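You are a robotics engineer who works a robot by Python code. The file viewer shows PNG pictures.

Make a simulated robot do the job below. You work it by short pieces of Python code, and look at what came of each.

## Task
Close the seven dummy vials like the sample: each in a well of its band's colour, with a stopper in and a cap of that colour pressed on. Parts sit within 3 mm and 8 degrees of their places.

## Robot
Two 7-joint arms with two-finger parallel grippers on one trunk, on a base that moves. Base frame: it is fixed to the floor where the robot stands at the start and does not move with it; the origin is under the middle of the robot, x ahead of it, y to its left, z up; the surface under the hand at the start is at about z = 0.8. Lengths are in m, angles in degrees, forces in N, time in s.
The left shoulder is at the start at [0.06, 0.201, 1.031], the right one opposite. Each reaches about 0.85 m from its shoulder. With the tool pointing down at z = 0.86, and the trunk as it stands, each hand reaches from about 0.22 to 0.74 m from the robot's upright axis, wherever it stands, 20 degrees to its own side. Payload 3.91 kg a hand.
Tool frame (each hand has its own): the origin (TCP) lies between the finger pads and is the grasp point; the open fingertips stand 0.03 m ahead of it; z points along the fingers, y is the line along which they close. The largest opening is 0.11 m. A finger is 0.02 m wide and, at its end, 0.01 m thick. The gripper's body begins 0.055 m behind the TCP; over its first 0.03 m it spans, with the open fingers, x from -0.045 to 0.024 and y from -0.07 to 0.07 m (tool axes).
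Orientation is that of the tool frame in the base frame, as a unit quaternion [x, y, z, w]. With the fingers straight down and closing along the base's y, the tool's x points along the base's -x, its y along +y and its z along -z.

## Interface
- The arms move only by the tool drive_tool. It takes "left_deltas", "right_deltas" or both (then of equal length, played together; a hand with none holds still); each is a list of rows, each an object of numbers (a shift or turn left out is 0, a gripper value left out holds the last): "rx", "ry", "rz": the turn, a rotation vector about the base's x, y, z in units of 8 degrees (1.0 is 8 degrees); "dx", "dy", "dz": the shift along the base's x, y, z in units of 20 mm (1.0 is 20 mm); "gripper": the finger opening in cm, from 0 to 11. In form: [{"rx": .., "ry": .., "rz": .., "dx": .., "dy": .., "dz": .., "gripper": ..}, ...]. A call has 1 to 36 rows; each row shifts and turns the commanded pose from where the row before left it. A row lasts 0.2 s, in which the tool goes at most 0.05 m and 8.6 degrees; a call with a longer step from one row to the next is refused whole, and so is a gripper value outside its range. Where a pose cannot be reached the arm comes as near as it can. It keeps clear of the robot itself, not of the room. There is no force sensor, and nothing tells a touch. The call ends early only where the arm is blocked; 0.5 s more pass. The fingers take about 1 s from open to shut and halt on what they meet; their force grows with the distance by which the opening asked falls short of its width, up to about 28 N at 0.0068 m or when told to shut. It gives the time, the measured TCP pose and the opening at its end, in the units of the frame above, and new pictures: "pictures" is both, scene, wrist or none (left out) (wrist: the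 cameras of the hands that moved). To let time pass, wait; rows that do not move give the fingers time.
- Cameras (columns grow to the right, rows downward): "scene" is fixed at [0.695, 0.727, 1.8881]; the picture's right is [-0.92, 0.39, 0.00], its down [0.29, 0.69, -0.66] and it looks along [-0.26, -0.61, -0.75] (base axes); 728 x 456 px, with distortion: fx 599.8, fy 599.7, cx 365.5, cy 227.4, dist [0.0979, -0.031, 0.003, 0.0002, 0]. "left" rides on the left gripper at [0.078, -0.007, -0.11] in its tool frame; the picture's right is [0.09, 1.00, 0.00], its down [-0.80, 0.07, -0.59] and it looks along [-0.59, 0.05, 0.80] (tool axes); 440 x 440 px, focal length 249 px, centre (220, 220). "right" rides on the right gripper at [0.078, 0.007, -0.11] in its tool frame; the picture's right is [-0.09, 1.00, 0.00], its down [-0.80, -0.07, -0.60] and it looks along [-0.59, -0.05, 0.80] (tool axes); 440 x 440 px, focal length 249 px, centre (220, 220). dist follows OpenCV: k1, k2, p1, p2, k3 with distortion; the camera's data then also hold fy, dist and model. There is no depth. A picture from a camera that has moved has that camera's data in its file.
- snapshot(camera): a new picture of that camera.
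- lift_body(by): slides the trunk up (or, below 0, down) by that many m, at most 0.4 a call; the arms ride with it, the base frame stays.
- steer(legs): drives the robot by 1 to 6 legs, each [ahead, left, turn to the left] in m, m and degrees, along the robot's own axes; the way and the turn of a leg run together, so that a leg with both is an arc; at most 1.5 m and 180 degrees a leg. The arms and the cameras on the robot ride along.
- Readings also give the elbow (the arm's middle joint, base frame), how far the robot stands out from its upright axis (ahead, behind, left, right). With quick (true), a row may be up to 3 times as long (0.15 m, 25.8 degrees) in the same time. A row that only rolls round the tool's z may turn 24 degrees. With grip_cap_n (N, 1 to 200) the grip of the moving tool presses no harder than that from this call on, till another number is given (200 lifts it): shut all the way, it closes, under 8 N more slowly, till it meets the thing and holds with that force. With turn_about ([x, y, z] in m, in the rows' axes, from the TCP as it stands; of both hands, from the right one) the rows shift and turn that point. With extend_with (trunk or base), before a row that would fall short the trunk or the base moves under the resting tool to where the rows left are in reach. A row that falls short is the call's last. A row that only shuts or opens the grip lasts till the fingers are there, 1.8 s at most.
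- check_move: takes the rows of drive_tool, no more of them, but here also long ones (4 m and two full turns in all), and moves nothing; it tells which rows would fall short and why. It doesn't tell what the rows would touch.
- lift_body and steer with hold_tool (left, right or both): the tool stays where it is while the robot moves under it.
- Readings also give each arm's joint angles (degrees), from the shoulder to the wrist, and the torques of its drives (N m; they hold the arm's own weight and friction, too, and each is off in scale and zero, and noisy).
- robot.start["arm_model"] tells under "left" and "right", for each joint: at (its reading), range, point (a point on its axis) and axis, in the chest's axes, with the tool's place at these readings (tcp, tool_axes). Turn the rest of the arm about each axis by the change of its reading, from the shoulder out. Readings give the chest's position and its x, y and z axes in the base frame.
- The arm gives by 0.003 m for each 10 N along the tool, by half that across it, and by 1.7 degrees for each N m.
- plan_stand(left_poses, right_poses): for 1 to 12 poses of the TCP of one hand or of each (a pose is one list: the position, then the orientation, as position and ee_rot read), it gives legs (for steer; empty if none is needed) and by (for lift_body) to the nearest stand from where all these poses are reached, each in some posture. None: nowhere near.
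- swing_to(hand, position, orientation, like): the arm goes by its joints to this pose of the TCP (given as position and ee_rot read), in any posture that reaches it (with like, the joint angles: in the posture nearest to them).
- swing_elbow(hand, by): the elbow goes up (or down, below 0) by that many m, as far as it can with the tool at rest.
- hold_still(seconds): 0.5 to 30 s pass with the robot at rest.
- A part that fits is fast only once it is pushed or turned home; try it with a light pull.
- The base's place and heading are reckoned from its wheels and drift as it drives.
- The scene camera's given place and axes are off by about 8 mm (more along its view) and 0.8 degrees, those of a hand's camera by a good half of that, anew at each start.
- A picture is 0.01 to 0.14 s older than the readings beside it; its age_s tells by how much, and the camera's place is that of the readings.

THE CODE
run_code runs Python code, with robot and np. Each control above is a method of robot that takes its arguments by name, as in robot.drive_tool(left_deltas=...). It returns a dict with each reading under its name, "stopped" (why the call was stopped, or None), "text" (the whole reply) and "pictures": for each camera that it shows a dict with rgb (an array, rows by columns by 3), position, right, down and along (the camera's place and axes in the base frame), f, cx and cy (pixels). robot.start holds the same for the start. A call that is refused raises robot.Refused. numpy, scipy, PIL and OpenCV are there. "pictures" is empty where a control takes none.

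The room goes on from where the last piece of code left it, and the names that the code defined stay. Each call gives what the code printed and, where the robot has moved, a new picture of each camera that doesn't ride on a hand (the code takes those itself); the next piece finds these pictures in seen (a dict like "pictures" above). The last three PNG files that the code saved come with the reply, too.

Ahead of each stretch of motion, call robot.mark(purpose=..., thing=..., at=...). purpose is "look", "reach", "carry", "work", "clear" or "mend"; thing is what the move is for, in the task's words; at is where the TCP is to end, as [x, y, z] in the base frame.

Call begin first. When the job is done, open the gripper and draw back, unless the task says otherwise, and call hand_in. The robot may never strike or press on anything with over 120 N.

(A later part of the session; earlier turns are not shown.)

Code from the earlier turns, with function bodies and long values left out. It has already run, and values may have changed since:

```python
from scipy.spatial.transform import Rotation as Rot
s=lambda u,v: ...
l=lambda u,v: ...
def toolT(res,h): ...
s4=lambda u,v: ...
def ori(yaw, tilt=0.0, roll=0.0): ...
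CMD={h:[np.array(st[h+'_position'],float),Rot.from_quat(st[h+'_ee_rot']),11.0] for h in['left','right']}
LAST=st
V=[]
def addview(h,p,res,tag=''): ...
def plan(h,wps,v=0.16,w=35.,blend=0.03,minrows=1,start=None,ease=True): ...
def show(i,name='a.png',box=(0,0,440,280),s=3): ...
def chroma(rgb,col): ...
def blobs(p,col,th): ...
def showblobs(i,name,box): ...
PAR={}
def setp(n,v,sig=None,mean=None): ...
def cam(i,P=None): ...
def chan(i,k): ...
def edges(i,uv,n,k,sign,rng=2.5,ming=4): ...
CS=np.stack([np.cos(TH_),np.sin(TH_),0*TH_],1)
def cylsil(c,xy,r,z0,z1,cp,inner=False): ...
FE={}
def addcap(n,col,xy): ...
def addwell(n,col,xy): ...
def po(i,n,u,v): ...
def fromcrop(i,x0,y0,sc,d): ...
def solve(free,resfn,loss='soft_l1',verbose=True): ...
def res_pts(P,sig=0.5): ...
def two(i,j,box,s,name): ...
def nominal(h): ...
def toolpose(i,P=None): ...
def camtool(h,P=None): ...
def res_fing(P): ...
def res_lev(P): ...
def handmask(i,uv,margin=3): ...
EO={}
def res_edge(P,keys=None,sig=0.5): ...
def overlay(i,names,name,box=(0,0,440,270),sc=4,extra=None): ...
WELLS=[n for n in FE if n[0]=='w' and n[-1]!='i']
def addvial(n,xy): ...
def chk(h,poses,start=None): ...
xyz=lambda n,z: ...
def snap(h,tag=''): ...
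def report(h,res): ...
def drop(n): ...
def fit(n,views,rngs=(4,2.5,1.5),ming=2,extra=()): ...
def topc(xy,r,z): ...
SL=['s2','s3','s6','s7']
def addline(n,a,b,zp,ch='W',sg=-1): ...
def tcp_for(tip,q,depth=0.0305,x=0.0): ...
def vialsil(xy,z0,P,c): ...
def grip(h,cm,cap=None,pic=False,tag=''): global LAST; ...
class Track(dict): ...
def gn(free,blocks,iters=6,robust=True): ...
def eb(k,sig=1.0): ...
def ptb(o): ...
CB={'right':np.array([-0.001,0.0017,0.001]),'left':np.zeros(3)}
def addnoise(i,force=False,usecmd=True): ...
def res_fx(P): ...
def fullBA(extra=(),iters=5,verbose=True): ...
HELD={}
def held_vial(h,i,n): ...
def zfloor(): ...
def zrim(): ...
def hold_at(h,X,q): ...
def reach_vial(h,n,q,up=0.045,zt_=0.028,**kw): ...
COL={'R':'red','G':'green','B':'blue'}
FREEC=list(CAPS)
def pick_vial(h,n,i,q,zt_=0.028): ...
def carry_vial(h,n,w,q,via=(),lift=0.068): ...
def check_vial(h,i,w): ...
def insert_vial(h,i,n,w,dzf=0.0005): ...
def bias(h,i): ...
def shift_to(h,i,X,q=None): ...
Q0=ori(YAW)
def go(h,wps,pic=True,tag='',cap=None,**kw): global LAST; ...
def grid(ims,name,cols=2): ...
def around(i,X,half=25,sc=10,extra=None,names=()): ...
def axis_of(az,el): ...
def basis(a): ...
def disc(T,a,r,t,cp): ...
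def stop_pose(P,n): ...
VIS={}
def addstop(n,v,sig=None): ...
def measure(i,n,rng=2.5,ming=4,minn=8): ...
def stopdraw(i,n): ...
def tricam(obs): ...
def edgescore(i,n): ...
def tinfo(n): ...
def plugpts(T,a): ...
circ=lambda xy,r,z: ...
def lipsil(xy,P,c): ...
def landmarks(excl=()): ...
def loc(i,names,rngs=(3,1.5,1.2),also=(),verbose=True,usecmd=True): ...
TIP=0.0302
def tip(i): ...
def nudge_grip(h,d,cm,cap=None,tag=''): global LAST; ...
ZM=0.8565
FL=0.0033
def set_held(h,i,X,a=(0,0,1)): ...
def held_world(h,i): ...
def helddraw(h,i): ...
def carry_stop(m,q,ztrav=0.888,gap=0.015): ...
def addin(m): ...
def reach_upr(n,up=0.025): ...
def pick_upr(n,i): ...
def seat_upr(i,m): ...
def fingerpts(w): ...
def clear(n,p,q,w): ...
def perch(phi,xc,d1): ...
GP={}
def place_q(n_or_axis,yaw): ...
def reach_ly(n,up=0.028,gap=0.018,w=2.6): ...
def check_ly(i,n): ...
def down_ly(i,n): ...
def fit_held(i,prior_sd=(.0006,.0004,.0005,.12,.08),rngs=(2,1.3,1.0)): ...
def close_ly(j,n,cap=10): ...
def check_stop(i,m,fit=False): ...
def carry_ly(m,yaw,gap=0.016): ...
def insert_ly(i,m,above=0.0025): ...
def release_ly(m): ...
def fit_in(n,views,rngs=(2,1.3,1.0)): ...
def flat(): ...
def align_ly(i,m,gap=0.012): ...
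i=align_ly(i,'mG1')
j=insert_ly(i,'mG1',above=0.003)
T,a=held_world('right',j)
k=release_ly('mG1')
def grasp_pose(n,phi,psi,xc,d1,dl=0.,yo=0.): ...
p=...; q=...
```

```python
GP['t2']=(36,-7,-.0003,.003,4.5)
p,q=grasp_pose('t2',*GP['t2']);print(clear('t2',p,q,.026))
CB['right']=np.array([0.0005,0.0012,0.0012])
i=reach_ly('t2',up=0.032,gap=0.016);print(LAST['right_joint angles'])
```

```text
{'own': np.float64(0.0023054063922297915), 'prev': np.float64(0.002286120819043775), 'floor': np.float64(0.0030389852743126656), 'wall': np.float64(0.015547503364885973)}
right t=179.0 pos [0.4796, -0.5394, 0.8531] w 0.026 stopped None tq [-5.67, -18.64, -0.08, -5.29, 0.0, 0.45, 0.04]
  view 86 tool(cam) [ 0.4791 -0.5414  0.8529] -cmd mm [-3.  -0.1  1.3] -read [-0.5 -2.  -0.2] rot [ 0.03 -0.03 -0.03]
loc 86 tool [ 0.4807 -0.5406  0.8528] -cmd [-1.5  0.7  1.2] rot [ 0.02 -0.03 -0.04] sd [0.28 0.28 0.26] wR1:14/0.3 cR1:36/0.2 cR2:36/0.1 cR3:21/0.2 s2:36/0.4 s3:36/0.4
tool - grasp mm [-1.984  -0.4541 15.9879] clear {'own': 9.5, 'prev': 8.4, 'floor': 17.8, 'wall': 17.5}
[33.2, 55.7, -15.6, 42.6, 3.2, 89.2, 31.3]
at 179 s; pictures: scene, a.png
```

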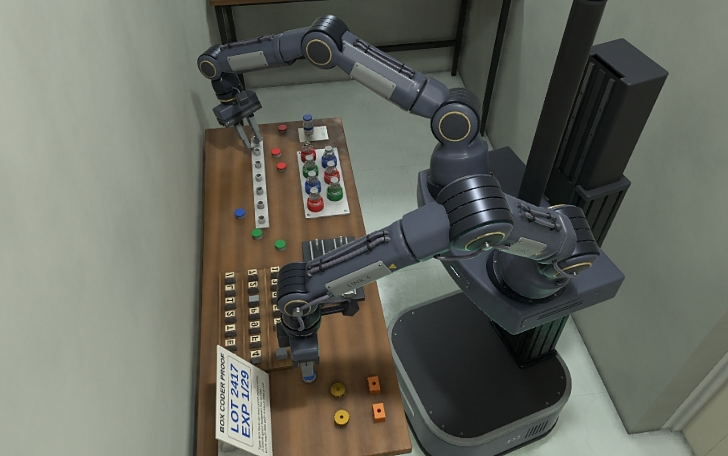

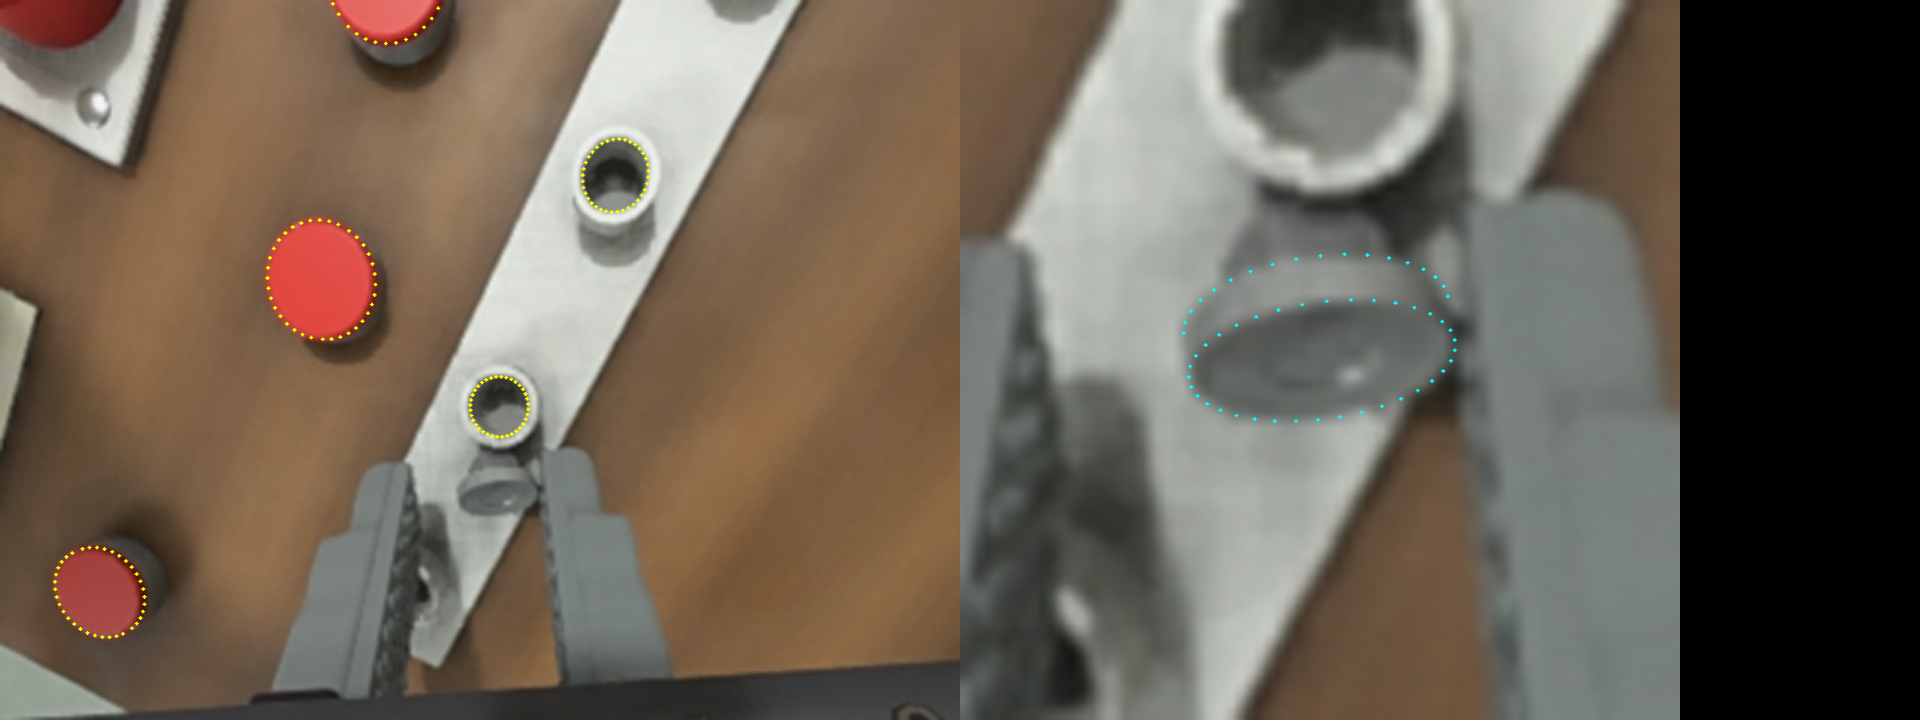

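```python
def bias(h,i):
    b=CMD[h][0]-toolpose(i)[0];b=0.75*b-0.25*CB[h];b[2]=-CB[h][2];return b
j=down_ly(i,'t2')
```

```text
right t=180.5 pos [0.4835, -0.5368, 0.8381] w 0.026 stopped None tq [-5.99, -18.61, -0.1, -5.31, -0.03, 0.39, 0.06]
  view 87 tool(cam) [ 0.4834 -0.5388  0.8376] -cmd mm [-0.3  2.1  2. ] -read [-0.1 -2.  -0.5] rot [ 0.07 -0.14 -0.07]
loc 87 tool [ 0.4847 -0.5395  0.8375] -cmd [1.  1.5 1.9] rot [-0.01 -0.11 -0.06] sd [0.25 0.25 0.25] wR1:10/0.4 cR1:36/0.2 cR2:36/0.2 cR3:15/0.3 s2:36/0.5 s3:36/0.4
tool - grasp mm [2.0261 0.6326 0.7327] clear {'own': 3.8, 'prev': 2.8, 'floor': 4.4, 'wall': 14.1}
C in tool: xc -0.6 y -2.1 d1 2.1
at 180 s; pictures: scene, a.png
```

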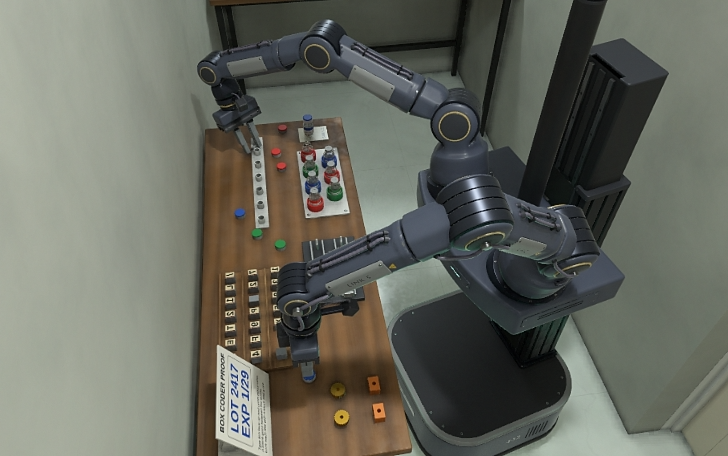

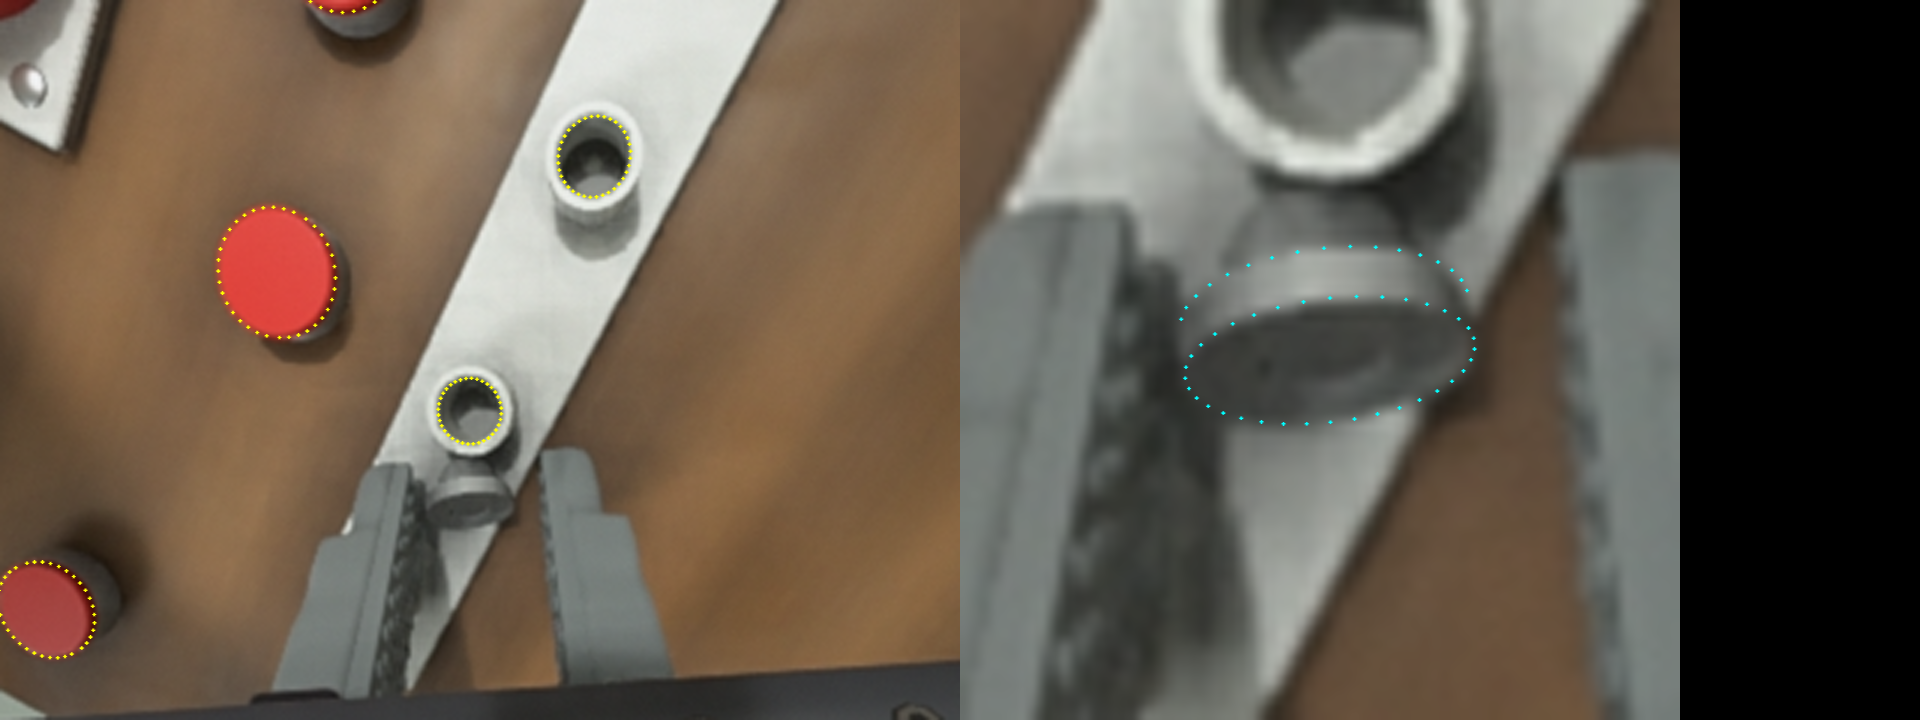

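```python
p,q=grasp_pose('t2',*GP['t2']);d=(p-toolpose(j)[0])*[.6,.6,.8]
k=nudge_grip('right',d,0,cap=10,tag='held t2');loc(k,landmarks());set_held('right',k,*stop_pose(PAR,'t2'));HELD['right'][1]=0
im=around(k,PAR['t2'][:3],32,10,extra=stopdraw(k,'t2'));fit_held(k)
grid([im,around(k,PAR['t2'][:3],32,10,extra=helddraw('right',k))],'d.png')
```

```text
right t=181.7 pos [0.483, -0.5385, 0.8375] w 0.0181 stopped None tq [-5.11, -17.97, 0.09, -5.35, 0.08, 0.52, 0.03]
  view 88 tool(cam) [ 0.483  -0.5392  0.8381] -cmd mm [0.6 2.2 3.1] -read [ 0.  -0.7  0.6] rot [0.23 0.04 0.04]
loc 88 tool [ 0.4831 -0.5399  0.837 ] -cmd [0.7 1.4 1.9] rot [ 0.11  0.02 -0.09] sd [0.25 0.25 0.24] wR1:10/0.3 cR1:36/0.3 cR2:36/0.1 cR3:15/0.2 s2:36/0.5 s3:35/0.4
held [-0.0014 -0.0004  0.026 ] [-0.5772  0.0658 -0.8139]
held fit xyz [-2.3 -0.1 25.7] phi 34.2 side 3.3 sd [0.7 1.2] n 31 rms 0.30
at 182 s; pictures: scene, d.png
```

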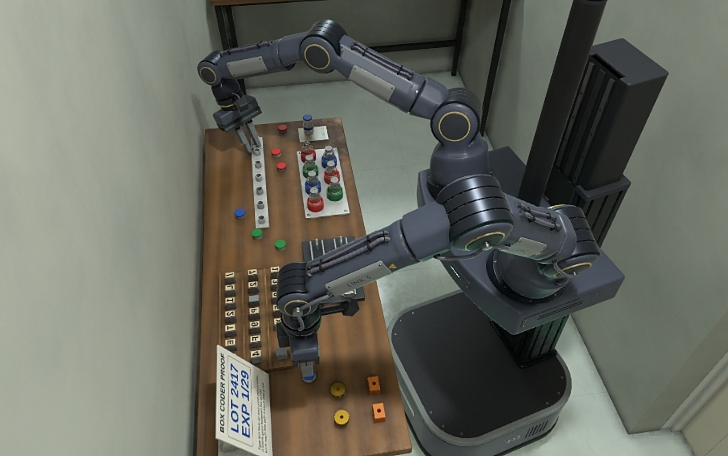

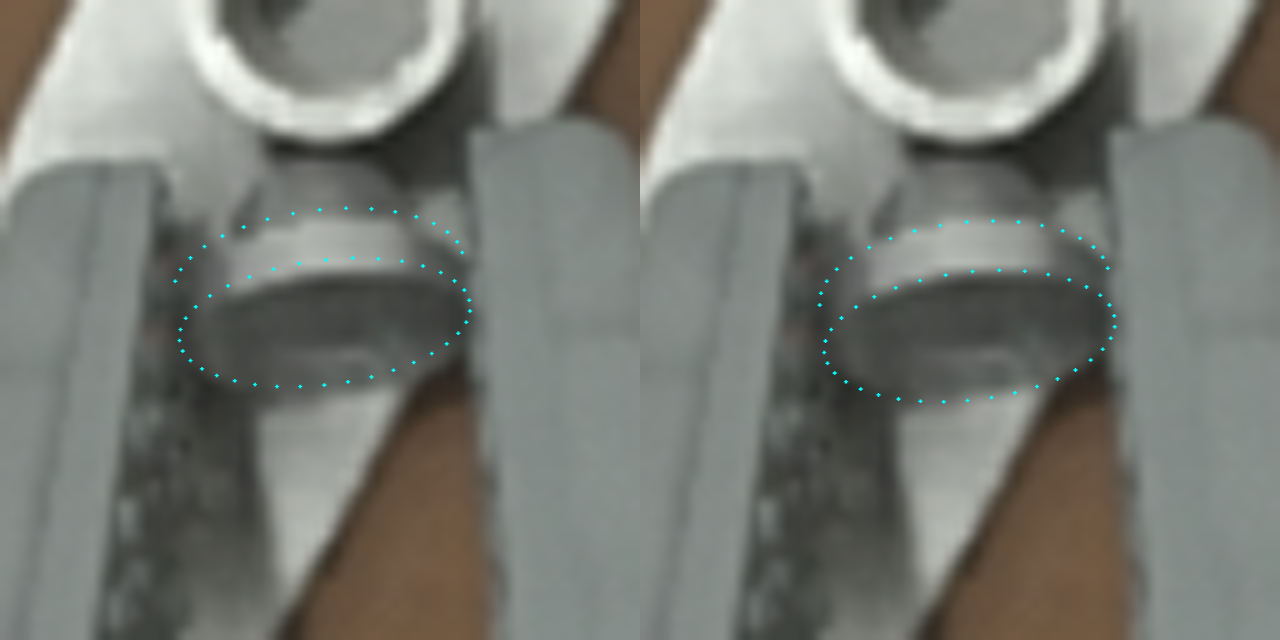

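```python
a=HELD['righta'].copy();a[1]*=0.8;HELD['righta']=a/np.linalg.norm(a)
CB['right']=np.array([0.0002,0.0025,0.0008])
i=carry_ly('mR1',-50,gap=0.015);print(LAST['right_joint angles'])
```

```text
right t=186.4 pos [0.3412, -0.4304, 0.892] w 0.0181 stopped None tq [-2.03, -5.18, 0.5, -3.24, -0.33, 0.39, 0.04]
  view 89 tool(cam) [ 0.3417 -0.432   0.8924] -cmd mm [-0.2  1.4  1.7] -read [ 0.5 -1.6  0.4] rot [ 0.29  0.07 -0.23]
loc 89 tool [ 0.3417 -0.4305  0.8914] -cmd [-0.1  2.9  0.7] rot [ 0.21  0.05 -0.11] sd [0.24 0.25 0.32] wR1:17/0.4 wG1:20/0.5 wB1:12/0.3 cR1:17/0.2 cR3:23/0.1 s3:36/0.4 smp:36/0.3
held fit xyz [-2.2 -0.1 25.7] phi 34.8 side 2.3 sd [0.8 1.2] n 20 rms 0.32
stopper top - mouth mm [-0.3399  0.4984 14.7937] plug tip [-0.3653  0.6491  4.9949] tilt deg [ 0.148 -0.881]
[-9.1, 12.4, -45.0, 135.0, -127.7, 15.8, 138.5]
at 186 s; pictures: scene, a.png
```

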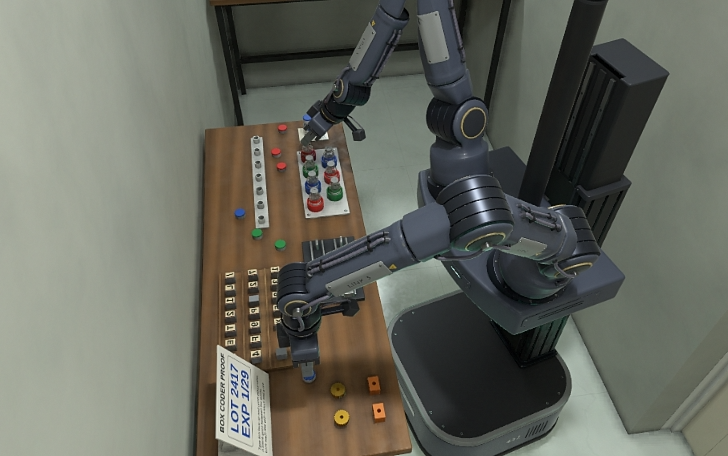

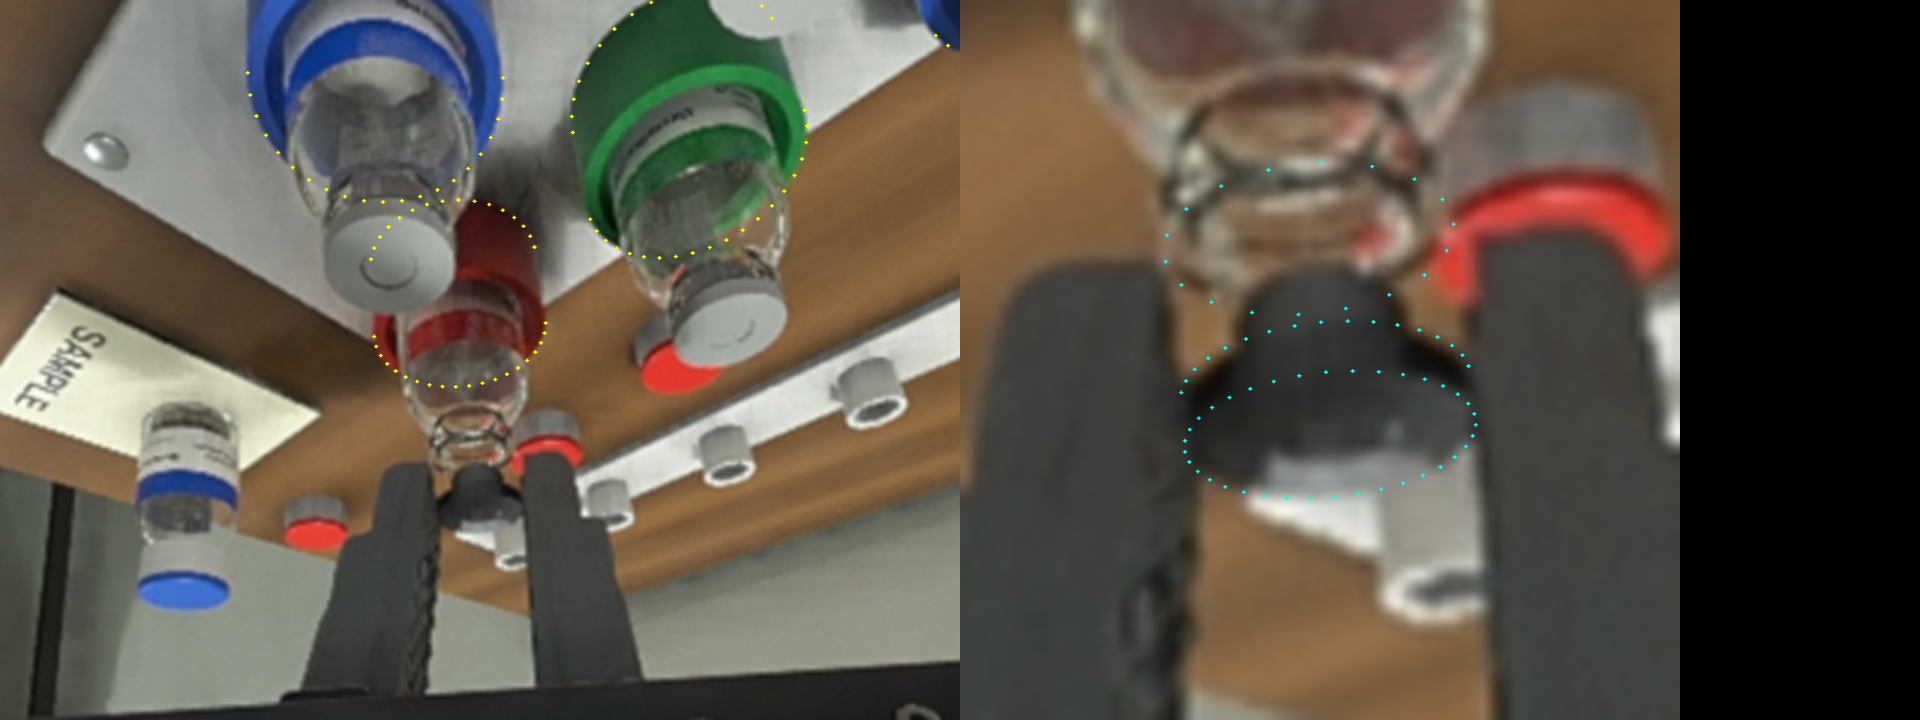

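```python
PAR['mR1']=PAR['mR1']-0.0005*np.array([.766,.643])
j=insert_ly(i,'mR1',above=0.003)
T,a=held_world('right',j);assert T[2]-ZM<0.0092 and np.linalg.norm(T[:2]-PAR['mR1'])<0.0016
k=release_ly('mR1');fit_in('iR1',[k])
```

```text
right t=188.0 pos [0.3408, -0.4321, 0.8859] w 0.0181 stopped None tq [-1.03, -4.49, -0.3, -2.1, -0.18, 0.63, 0.05]
  view 90 tool(cam) [ 0.3412 -0.4326  0.8851] -cmd mm [-0.5  1.5  3. ] -read [ 0.4 -0.5 -0.8] rot [ 0.25 -0.19 -0.08]
loc 90 tool [ 0.3411 -0.4322  0.8844] -cmd [-0.6  1.9  2.3] rot [ 0.19 -0.09 -0.1 ] sd [0.23 0.24 0.31] wR1:15/0.4 wG1:20/0.5 wB1:14/0.3 cR1:14/0.1 cR3:21/0.2 s3:36/0.5 smp:36/0.4
held fit xyz [-2.3 -0.  25.8] phi 34.9 side 3.0 sd [0.9 1.2] n 20 rms 0.29
stopper top - mouth mm [-0.4419 -0.9357  7.8402] plug tip [-0.5407 -0.8511 -1.9589] tilt deg [ 0.5774 -0.4948]
right t=189.2 pos [0.3415, -0.4315, 0.8835] w 0.0294 stopped None tq [-2.05, -5.4, 0.5, -3.01, -0.32, 0.59, 0.07]
  view 91 tool(cam) [ 0.3403 -0.4332  0.8837] -cmd mm [-1.4  0.9  1.6] -read [-1.2 -1.7  0.2] rot [-0.08  0.25 -0.1 ]
loc 91 tool [ 0.3405 -0.4327  0.8824] -cmd [-1.2  1.5  0.3] rot [-0.03  0.2  -0.03] sd [0.23 0.24 0.31] wR1:16/0.5 wG1:22/0.6 wB1:15/0.3 cR3:20/0.2 s3:36/0.5 smp:36/0.4
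iR1 xy-well [-0.2 -1. ] z 0.8592 tilt [-0.  -0.1] sd [0.55 0.7  0.48] [1.3 1. ] 1
at 189 s; pictures: scene, a.png, d.png
```

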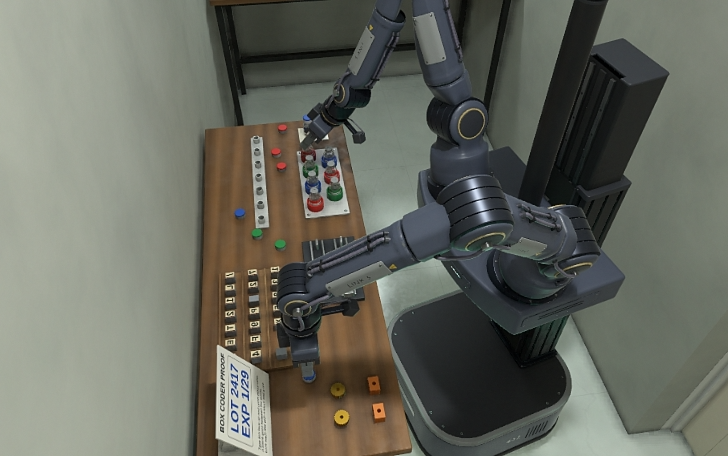

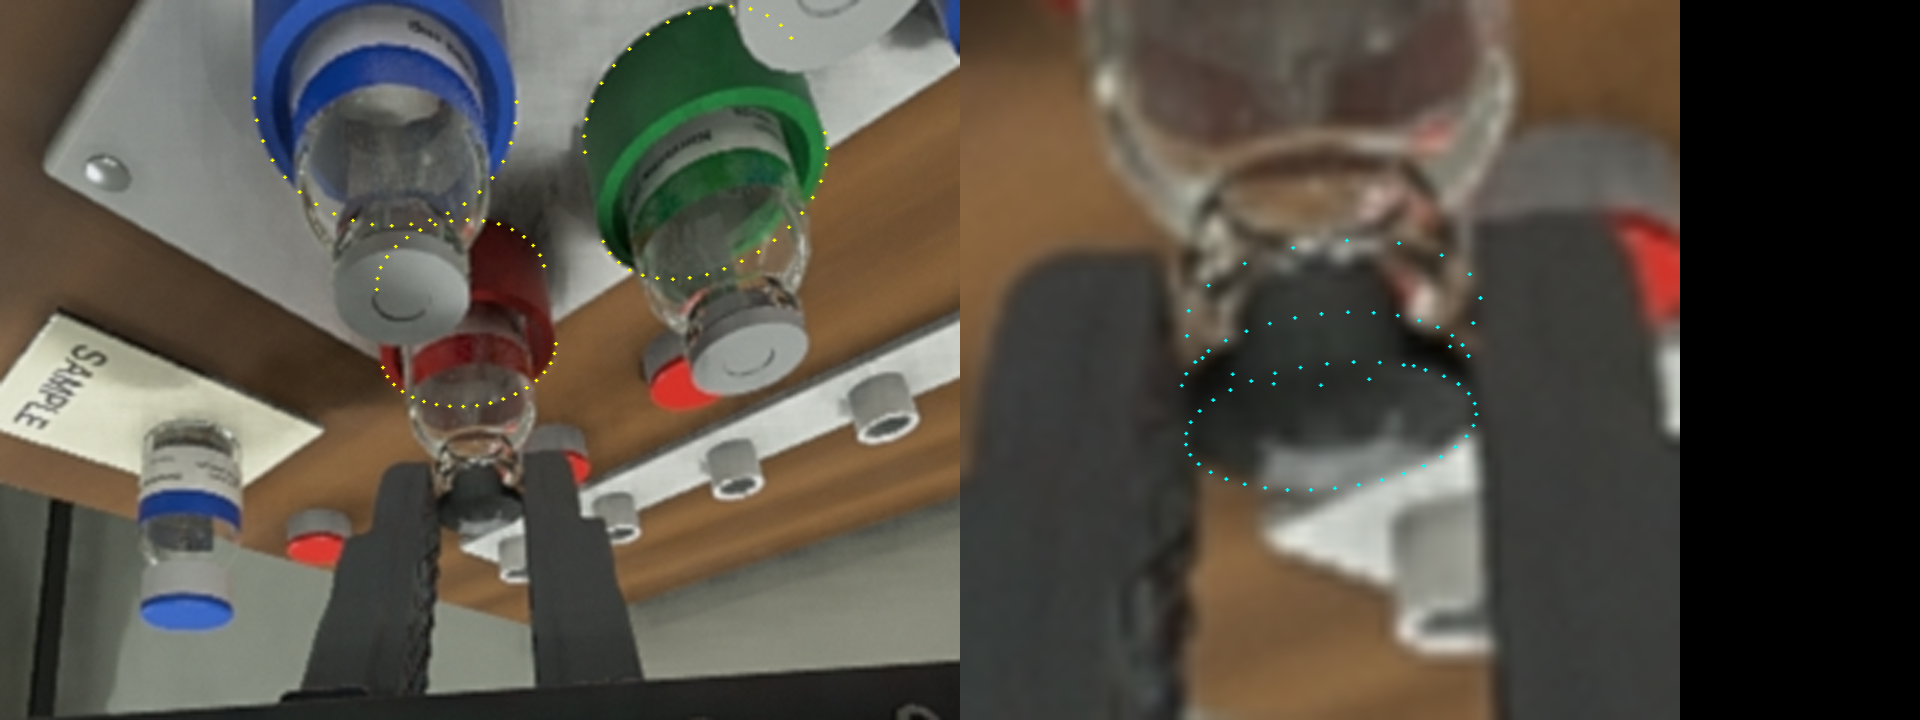

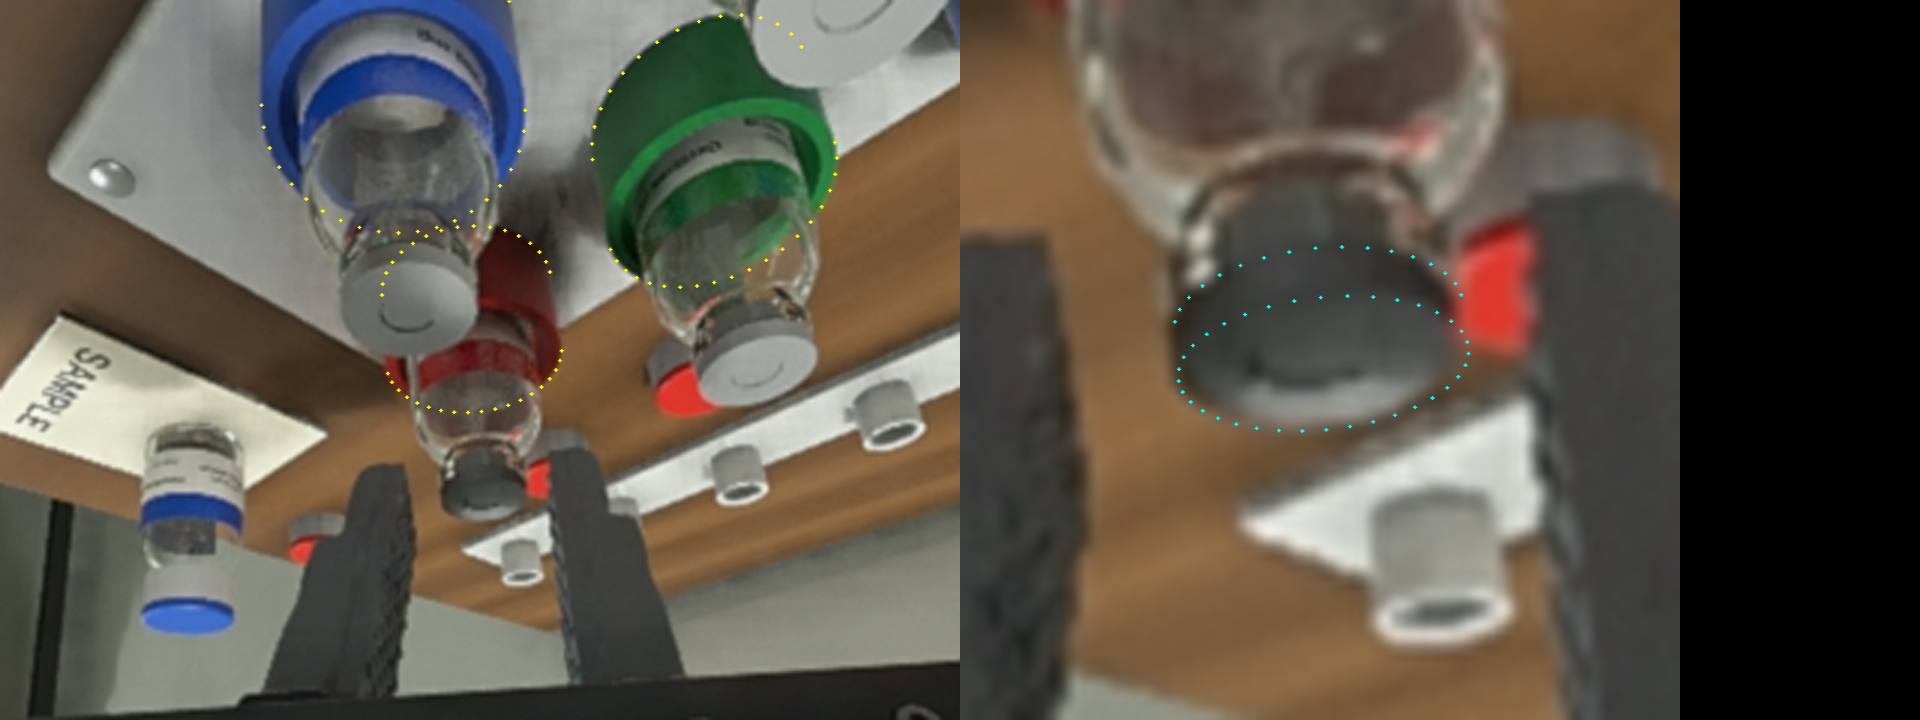

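```python
def neararc(xy,r,z,c,span=1.15,n=21):
    d=c['position'][:2]-xy[:2];a0=np.arctan2(d[1],d[0]);an=a0+np.linspace(-span,span,n)
    return np.c_[xy[:2]+r*np.c_[np.cos(an),np.sin(an)],an*0+z],np.c_[-np.sin(an),np.cos(an),0*an]
SV=[25,26,27,82,83,84,85,89,90,91]
fit('smp',SV+[49,50,75],rngs=(1.5,1.2));
for i_ in SV+[49,50,75]: pass
sm=PAR['smp']
ims=[around(i_,sm-[0,0,.025],60,7,extra=[neararc(sm,.0151,z,cam(i_))[0] for z in(.80,.825)]+[neararc(sm,.0125,z,cam(i_))[0] for z in(.8485,sm[2])]) for i_ in(91,26)]
grid(ims,'a.png')
ims=[around(i_,xyz(n,.805),30,10,extra=[neararc(PAR[n],.0125,z,cam(i_))[0] for z in(.7994,.81)]) for i_,n in((85,'cR2'),(37,'cB1'),(42,'cG1'))]
grid(ims,'b.png',3)
```

```text
smp [ 0.3169 -0.5413  0.8595] sd [0.0001 0.0001 0.0001] n [36, 36, 36, 36, 36, 36, 36, 36, 36, 36, 36, 30, 36] rms 0.33
at 189 s; pictures: a.png, b.png
```

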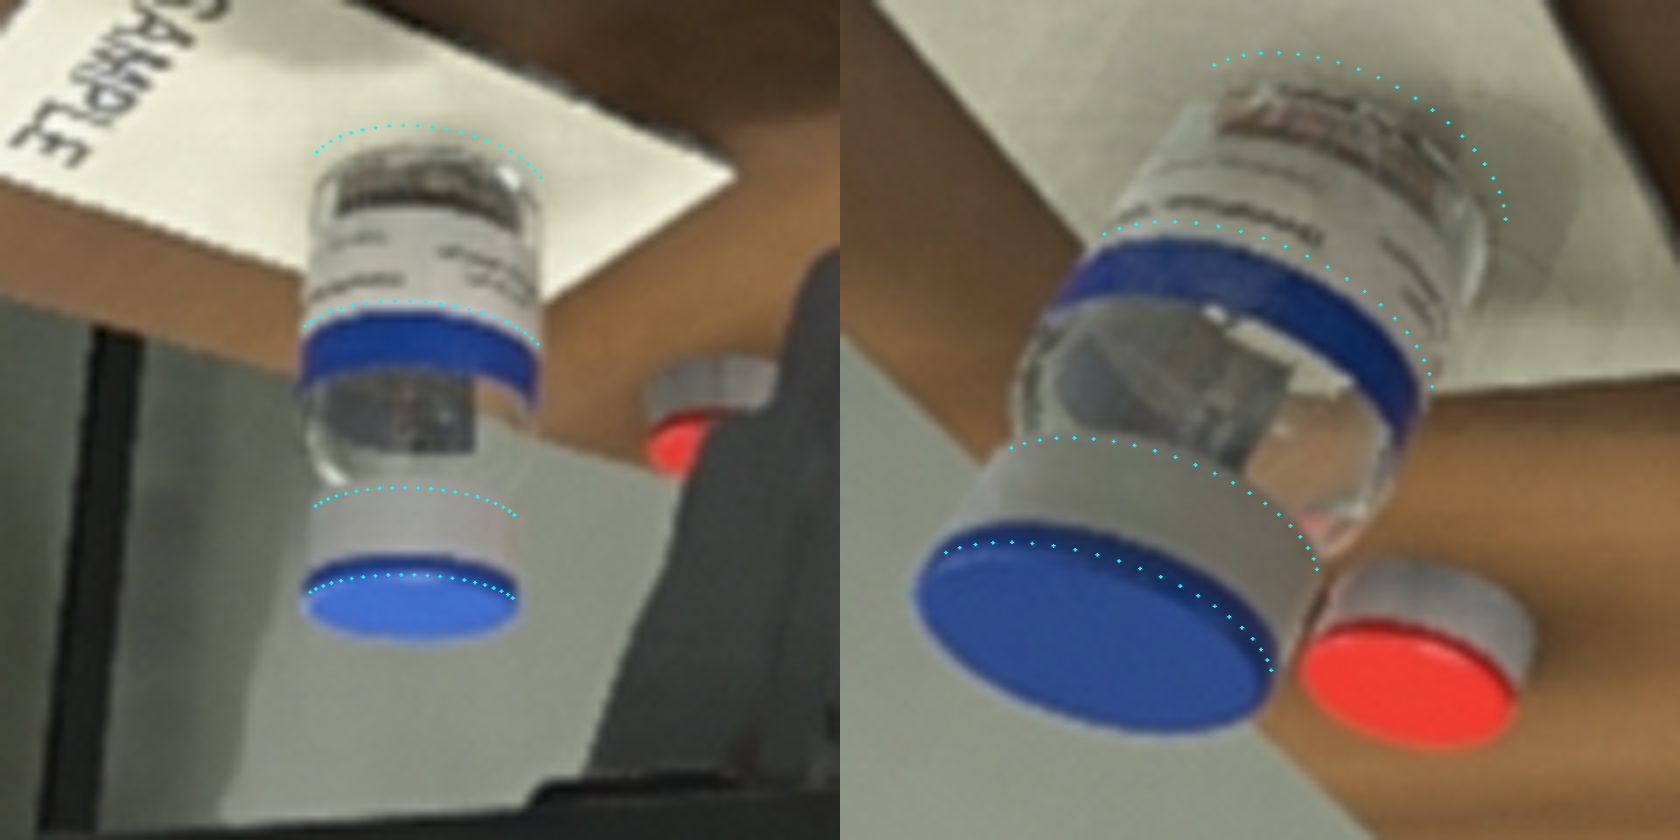

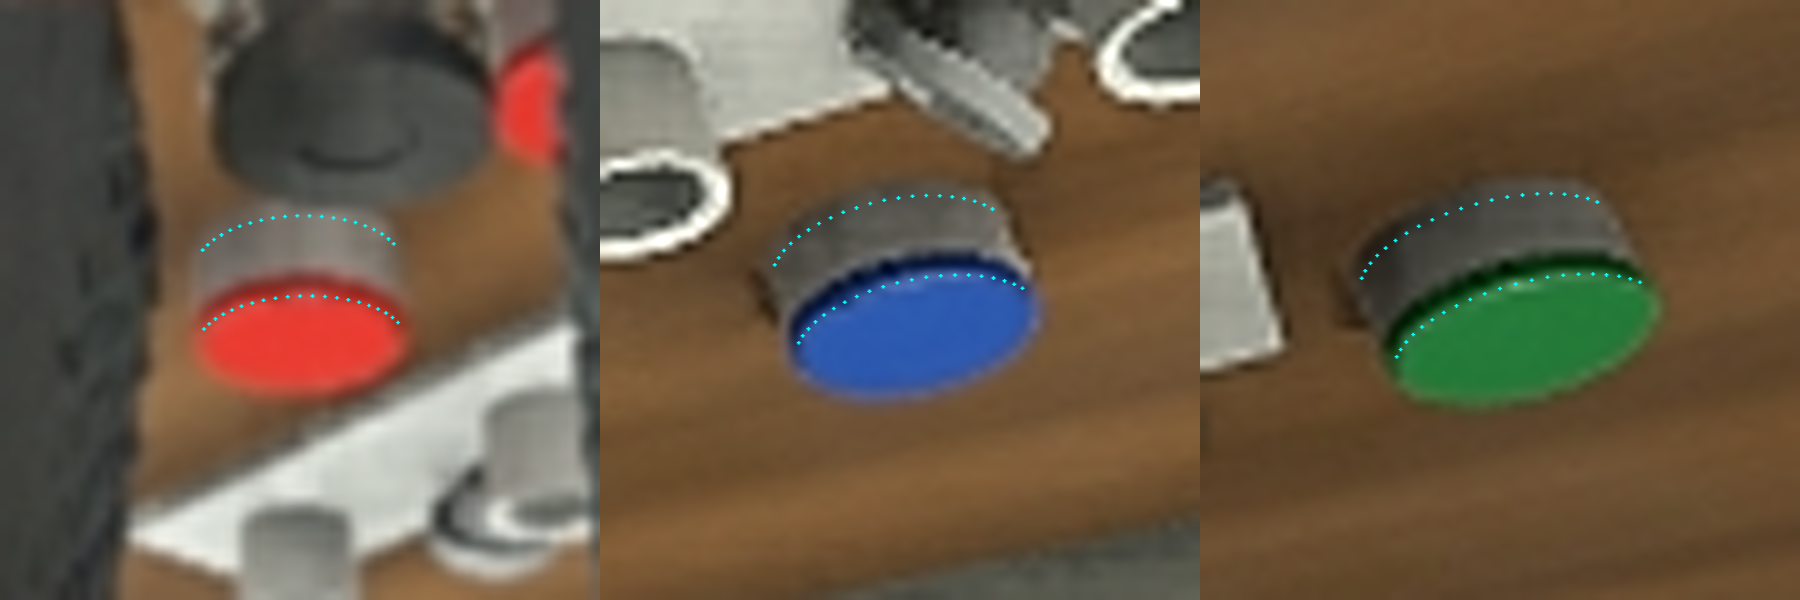

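```python
def tmpfit(feats,free,rngs=(3,1.5,1.2),ming=4):
    for rg in rngs:
        for i_,n in feats: measure(i_,n,rng=rg,ming=ming)
        ks=[k for k in feats if k in EO];sd=gn(free,[eb(k,.7) for k in ks])
    print({n:(PAR[n],sd[n]) for n in free},len(ks),'rms %.2f'%res_edge(PAR,ks,1).std())
    for k in ks: EO.pop(k)
setp('bs',[0.8265,0.8335]);setp('bw',[0.829,0.836]);setp('skirt',[0.0127,0.012],[.0005,.003])
FE['bs0']=(lambda P,c:neararc(P['smp'],.0151,P['bs'][0],c,.9),'B',-1);FE['bs1']=(lambda P,c:neararc(P['smp'],.0151,P['bs'][1],c,.9),'B',1)
tmpfit([(i_,n) for i_ in SV for n in('bs0','bs1')],['bs'])
fe=[]
for m,vs in dict(G1=[26,27,89,90,91,75,77],B2=[82,83,84,85,69,70,71],R3=[75,76,77,78,69,70,71],G2=[69,70,71],R2=[75,76,77,78]).items():
    FE['b0'+m]=(lambda P,c,m=m:neararc(P['i'+m],.0151,P['bw'][0],c,.8),m[0],-1);FE['b1'+m]=(lambda P,c,m=m:neararc(P['i'+m],.0151,P['bw'][1],c,.8),m[0],1)
    fe+=[(i_,b+m) for i_ in vs for b in('b0','b1')]
tmpfit(fe,['bw'])
fe=[]
for n,vs in dict(cB1=[37,38,42,13,14,7,8,69,70,75],cG1=[42,43,44,69,70,5],cR2=[85,20,21],cR1=[25,20,21,89],cR3=[10,11],cG2=[10,11]).items():
    FE['sk'+n]=(lambda P,c,n=n:neararc(P[n],P['skirt'][0],0.81-P['skirt'][1],c,1.5),'N',-1);fe+=[(i_,'sk'+n) for i_ in vs]
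tmpfit(fe,['skirt'],ming=3)
print('cap home z', PAR['smp'][2]+(PAR['bw']-PAR['bs']))
```

```text
{'bs': (array([0.8267, 0.8341]), array([0.0001, 0.0001]))} 20 rms 0.35
{'bw': (array([0.8292, 0.8368]), array([0., 0.]))} 54 rms 0.46
{'skirt': (array([0.0126, 0.0126]), array([0.    , 0.0001]))} 27 rms 0.23
cap home z [0.862  0.8622]
at 189 s; pictures: none, as the robot has not moved
```

```python
ZCT=0.8100;ZHOME=0.8621;CH=0.0126
fit_in('iR3',[71,75,76,77,78]);fit_in('iB2',[78,82,83,84,85]);fit_in('iG1',[85,89,90,91]);fit_in('iG2',[69,70,71,75,76,77,78]);fit_in('iR2',[75,76,77,78,82,83,84,85]);fit_in('iB1',[82,83,84,85,89,90,91])
def reach_cap(h,n,q,up=0.03,w=3.6,zc=None):
    p0=CMD[h][0];g=tcp_for(xyz(n,ZCT-0.0092),q,TIP)
    robot.mark(purpose='reach',thing=COL[n[1]]+' cap',at=list(g));g=g-CB[h]
    zc=zc or p0[2]+up
    i=go(h,[(np.r_[p0[:2],zc],),(np.r_[g[:2],zc],q,w),(g+[0,0,.022],)],v=[.08,.18,.09],w=38,blend=.02,tag='hover '+n)
    look_cap(h,i,n);return i
def look_cap(h,i,n):
    loc(i,landmarks([n]));old=PAR[n].copy();fit(n,[i],ming=6);print('moved mm',(PAR[n]-old)*1e3,'tip - cap top',(tip(i)-xyz(n,ZCT))*1e3)
    assert (i,n) in EO and EO[(i,n)][2].sum()>15 and np.linalg.norm(PAR[n]-old)<.003
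    return overlay(i,FREEC+SL,'c.png',sc=2)
CB['right']=np.array([-0.0012,0.0014,0.001])
i=reach_cap('right','cR1',Q0,up=0.032);print(LAST['right_joint angles'])
```

```text
iR3 xy-well [ 0.8 -0.4] z 0.8594 tilt [-0.  -0.2] sd [0.13 0.11 0.13] [0.4 0.4] 5
iB2 xy-well [-0.2 -0.5] z 0.8592 tilt [-0.3 -0.4] sd [0.15 0.12 0.16] [0.4 0.4] 5
iG1 xy-well [ 0.5 -0.8] z 0.8593 tilt [-0.7  0.1] sd [0.18 0.12 0.14] [0.4 0.4] 4
iG2 xy-well [-0.9  0.8] z 0.8593 tilt [0.1 0.5] sd [0.04 0.1  0.1 ] [0.4 0.3] 7
iR2 xy-well [ 0.7 -0.3] z 0.8591 tilt [-0.3  0.6] sd [0.04 0.1  0.1 ] [0.4 0.3] 8
iB1 xy-well [-0.1  0.2] z 0.8592 tilt [-0.3  0.7] sd [0.05 0.11 0.1 ] [0.4 0.3] 7
right t=193.6 pos [0.3795, -0.5868, 0.8542] w 0.0363 stopped None tq [-4.09, -15.11, 0.02, -4.51, -0.2, 0.13, 0.06]
  view 92 tool(cam) [ 0.378  -0.5861  0.8541] -cmd mm [-2.4  2.   2.1] -read [-1.5  0.7 -0.1] rot [ 0.34  0.02 -0.  ]
loc 92 tool [ 0.3779 -0.587   0.8535] -cmd [-2.5  1.1  1.5] rot [ 0.04 -0.03 -0.27] sd [0.17 0.18 0.32] wR1:11/0.6 cR2:36/0.2 cR3:10/0.5 smp:36/0.3
cR1 [ 0.3791 -0.5866] sd [0.0001 0.0001] n [36] rms 0.16
moved mm [-0.1439  0.0665] tip - cap top [-1.1854 -0.3552 13.3034]
[38.3, 34.0, -15.1, 80.0, -5.4, 51.7, -33.5]
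at 194 s; pictures: scene, c.png
```

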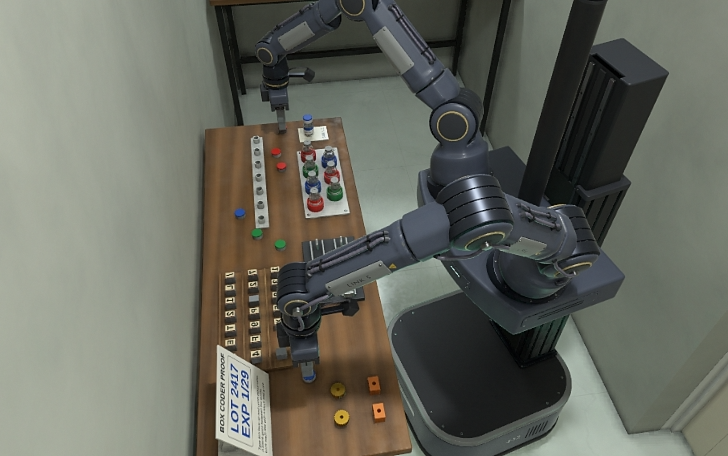

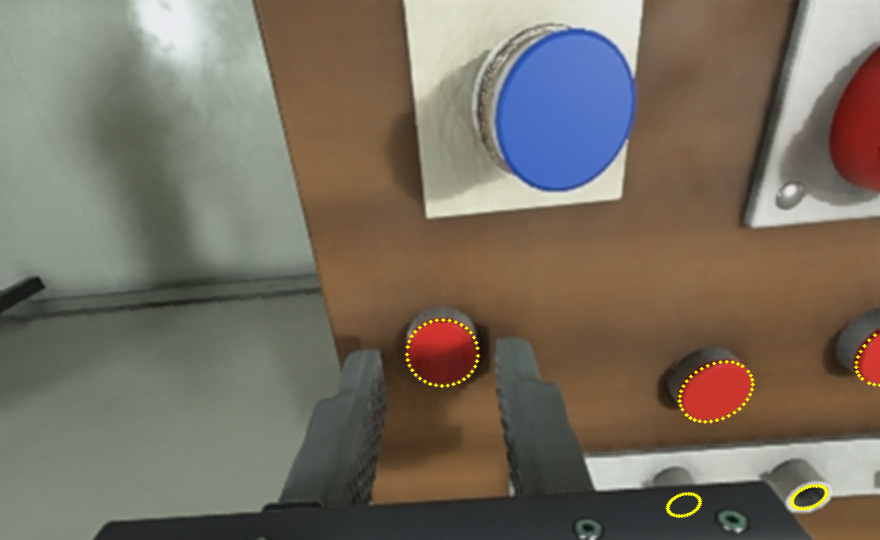

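```python
def fit_heldcap(h,i,col,sd=(.001,.0005,.0002,.02)):
    setp('hc',np.r_[HELD[h],0],sd);a0=HELD[h+'a']
    def f(P,c):
        t,Rm=toolpose(i,P);a=Rm@(a0+[P['hc'][3],0,0]);a/=np.linalg.norm(a);T=t+Rm@P['hc'][:3]
        e1,e2=basis(a);N=CS[:,:1]*e1+CS[:,1:2]*e2;side=(N@(c['position']-T))>P['cap'][0]
        return T+P['cap'][0]*N-side[:,None]*a*P['cap'][2],-CS[:,1:2]*e1+CS[:,:1]*e2
    FE['hc']=(f,col,-1)
    def vis(P,c):
        t,Rm=toolpose(i,P);return np.abs((f(P,c)[0]-t)@Rm[:,1])<0.0108
    VIS['hc']=vis;V[i]['mask']=np.full((880,880),99.)
    for rg in(3,1.5):
        measure(i,'hc',rng=rg,ming=2);gn(['hc'],[eb((i,'hc'),.5)])
    print('held cap',np.round(PAR['hc'][:3]*1e3,2),'tilt %.1f'%np.degrees(PAR['hc'][3]),'n',EO[(i,'hc')][2].sum(),'rms %.2f'%res_edge(PAR,[(i,'hc')],1).std())
    EO.pop((i,'hc'));V[i].pop('mask');return PAR['hc'][:3].copy()
def pick_cap(h,n,i,q):
    g=tcp_for(xyz(n,ZCT-0.0092),q,TIP)
    go(h,[(g+bias(h,i),q)],v=.05,pic=False)
    k=grip(h,0,cap=26,pic=True,tag='held '+n);FREEC.remove(n);loc(k,landmarks())
    assert .021<LAST[h+'_width']<.0262
    set_held(h,k,xyz(n,ZCT));HELD[h][1]=0;HELD[h]=fit_heldcap(h,k,n[1]);return k
def check_cap(h,i,m,name='a.png'):
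    loc(i,landmarks());hc=fit_heldcap(h,i,m[1],(.0005,.0004,.0005,.02));t,Rm=toolpose(i);T=t+Rm@HELD[h];T2=t+Rm@hc
    print('cap top - home mm',(T-xyz(m,ZHOME))*1e3,'refit',(T2-xyz(m,ZHOME))*1e3)
    grid([overlay(i,WELLS,None,sc=2,box=(40,0,400,270)),around(i,T-[0,0,.008],34,8,extra=[circ(T,.0124,T[2]),circ(PAR[m],.0094,.8593)[::2]])],name);return T
def carry_cap(h,n,m,q,via=()):
    p0=CMD[h][0];hv=hold_at(h,xyz(m,.8593+.0035+CH),q)-CB[h];z=hold_at(h,[0,0,.892],q)[2]
    robot.mark(purpose='carry',thing=COL[n[1]]+' cap',at=list(hold_at(h,xyz(m,ZHOME),q)))
    i=go(h,[(np.r_[p0[:2],z],),(np.r_[hv[:2],z],q),(hv,)],v=[.12,.18,.04],w=38,blend=.02,tag='hover '+m)
    check_cap(h,i,m);return i
k=pick_cap('right','cR1',i,Q0)
i=carry_cap('right','cR1','iR1',Q0)
```

```text
right t=194.9 pos [0.3799, -0.5851, 0.8322] w 0.0363 stopped None tq [-4.14, -14.95, 0.29, -4.89, -0.11, -0.02, 0.1]
right t=195.6 pos [0.3804, -0.5851, 0.832] w 0.0245 stopped None tq [-4.09, -15.07, 0.02, -4.3, -0.13, 0.09, 0.04]
  view 93 tool(cam) [ 0.3815 -0.5863  0.8313] -cmd mm [0.2 1.5 1.3] -read [ 1.1 -1.2 -0.7] rot [ 0.34  0.1  -0.17]
loc 93 tool [ 0.3807 -0.5864  0.8315] -cmd [-0.6  1.4  1.5] rot [ 0.11  0.01 -0.27] sd [0.14 0.16 0.28] cR2:36/0.4 smp:31/0.3
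held [ 0.0015 -0.0007  0.0215] [ 0.0007  0.0019 -1.    ]
held cap [ 1.33  0.02 21.45] tilt 0.4 n 25 rms 0.25
right t=198.3 pos [0.3553, -0.4437, 0.8988] w 0.0244 stopped None tq [-3.22, -9.63, 1.06, -4.41, -0.1, 0.08, 0.08]
  view 94 tool(cam) [ 0.3549 -0.445   0.8984] -cmd mm [-0.3  0.3  2.5] -read [-0.4 -1.3 -0.4] rot [ 0.26  0.07 -0.23]
loc 94 tool [ 0.354  -0.4442  0.8974] -cmd [-1.1  1.2  1.5] rot [ 0.31  0.05 -0.09] sd [0.29 0.31 0.18] wR1:21/0.3 wG1:26/0.5 wB2:31/0.4 wR3:11/0.4 wB1:35/0.5 wR2:28/0.4 wG2:14/0.6 cR2:10/0.1 smp:36/0.3
held cap [ 1.43  0.01 21.49] tilt 0.2 n 20 rms 0.22
cap top - home mm [ 0.0793 -0.0808 13.835 ] refit [-0.0223 -0.0654 13.7935]
at 198 s; pictures: scene, a.png
```

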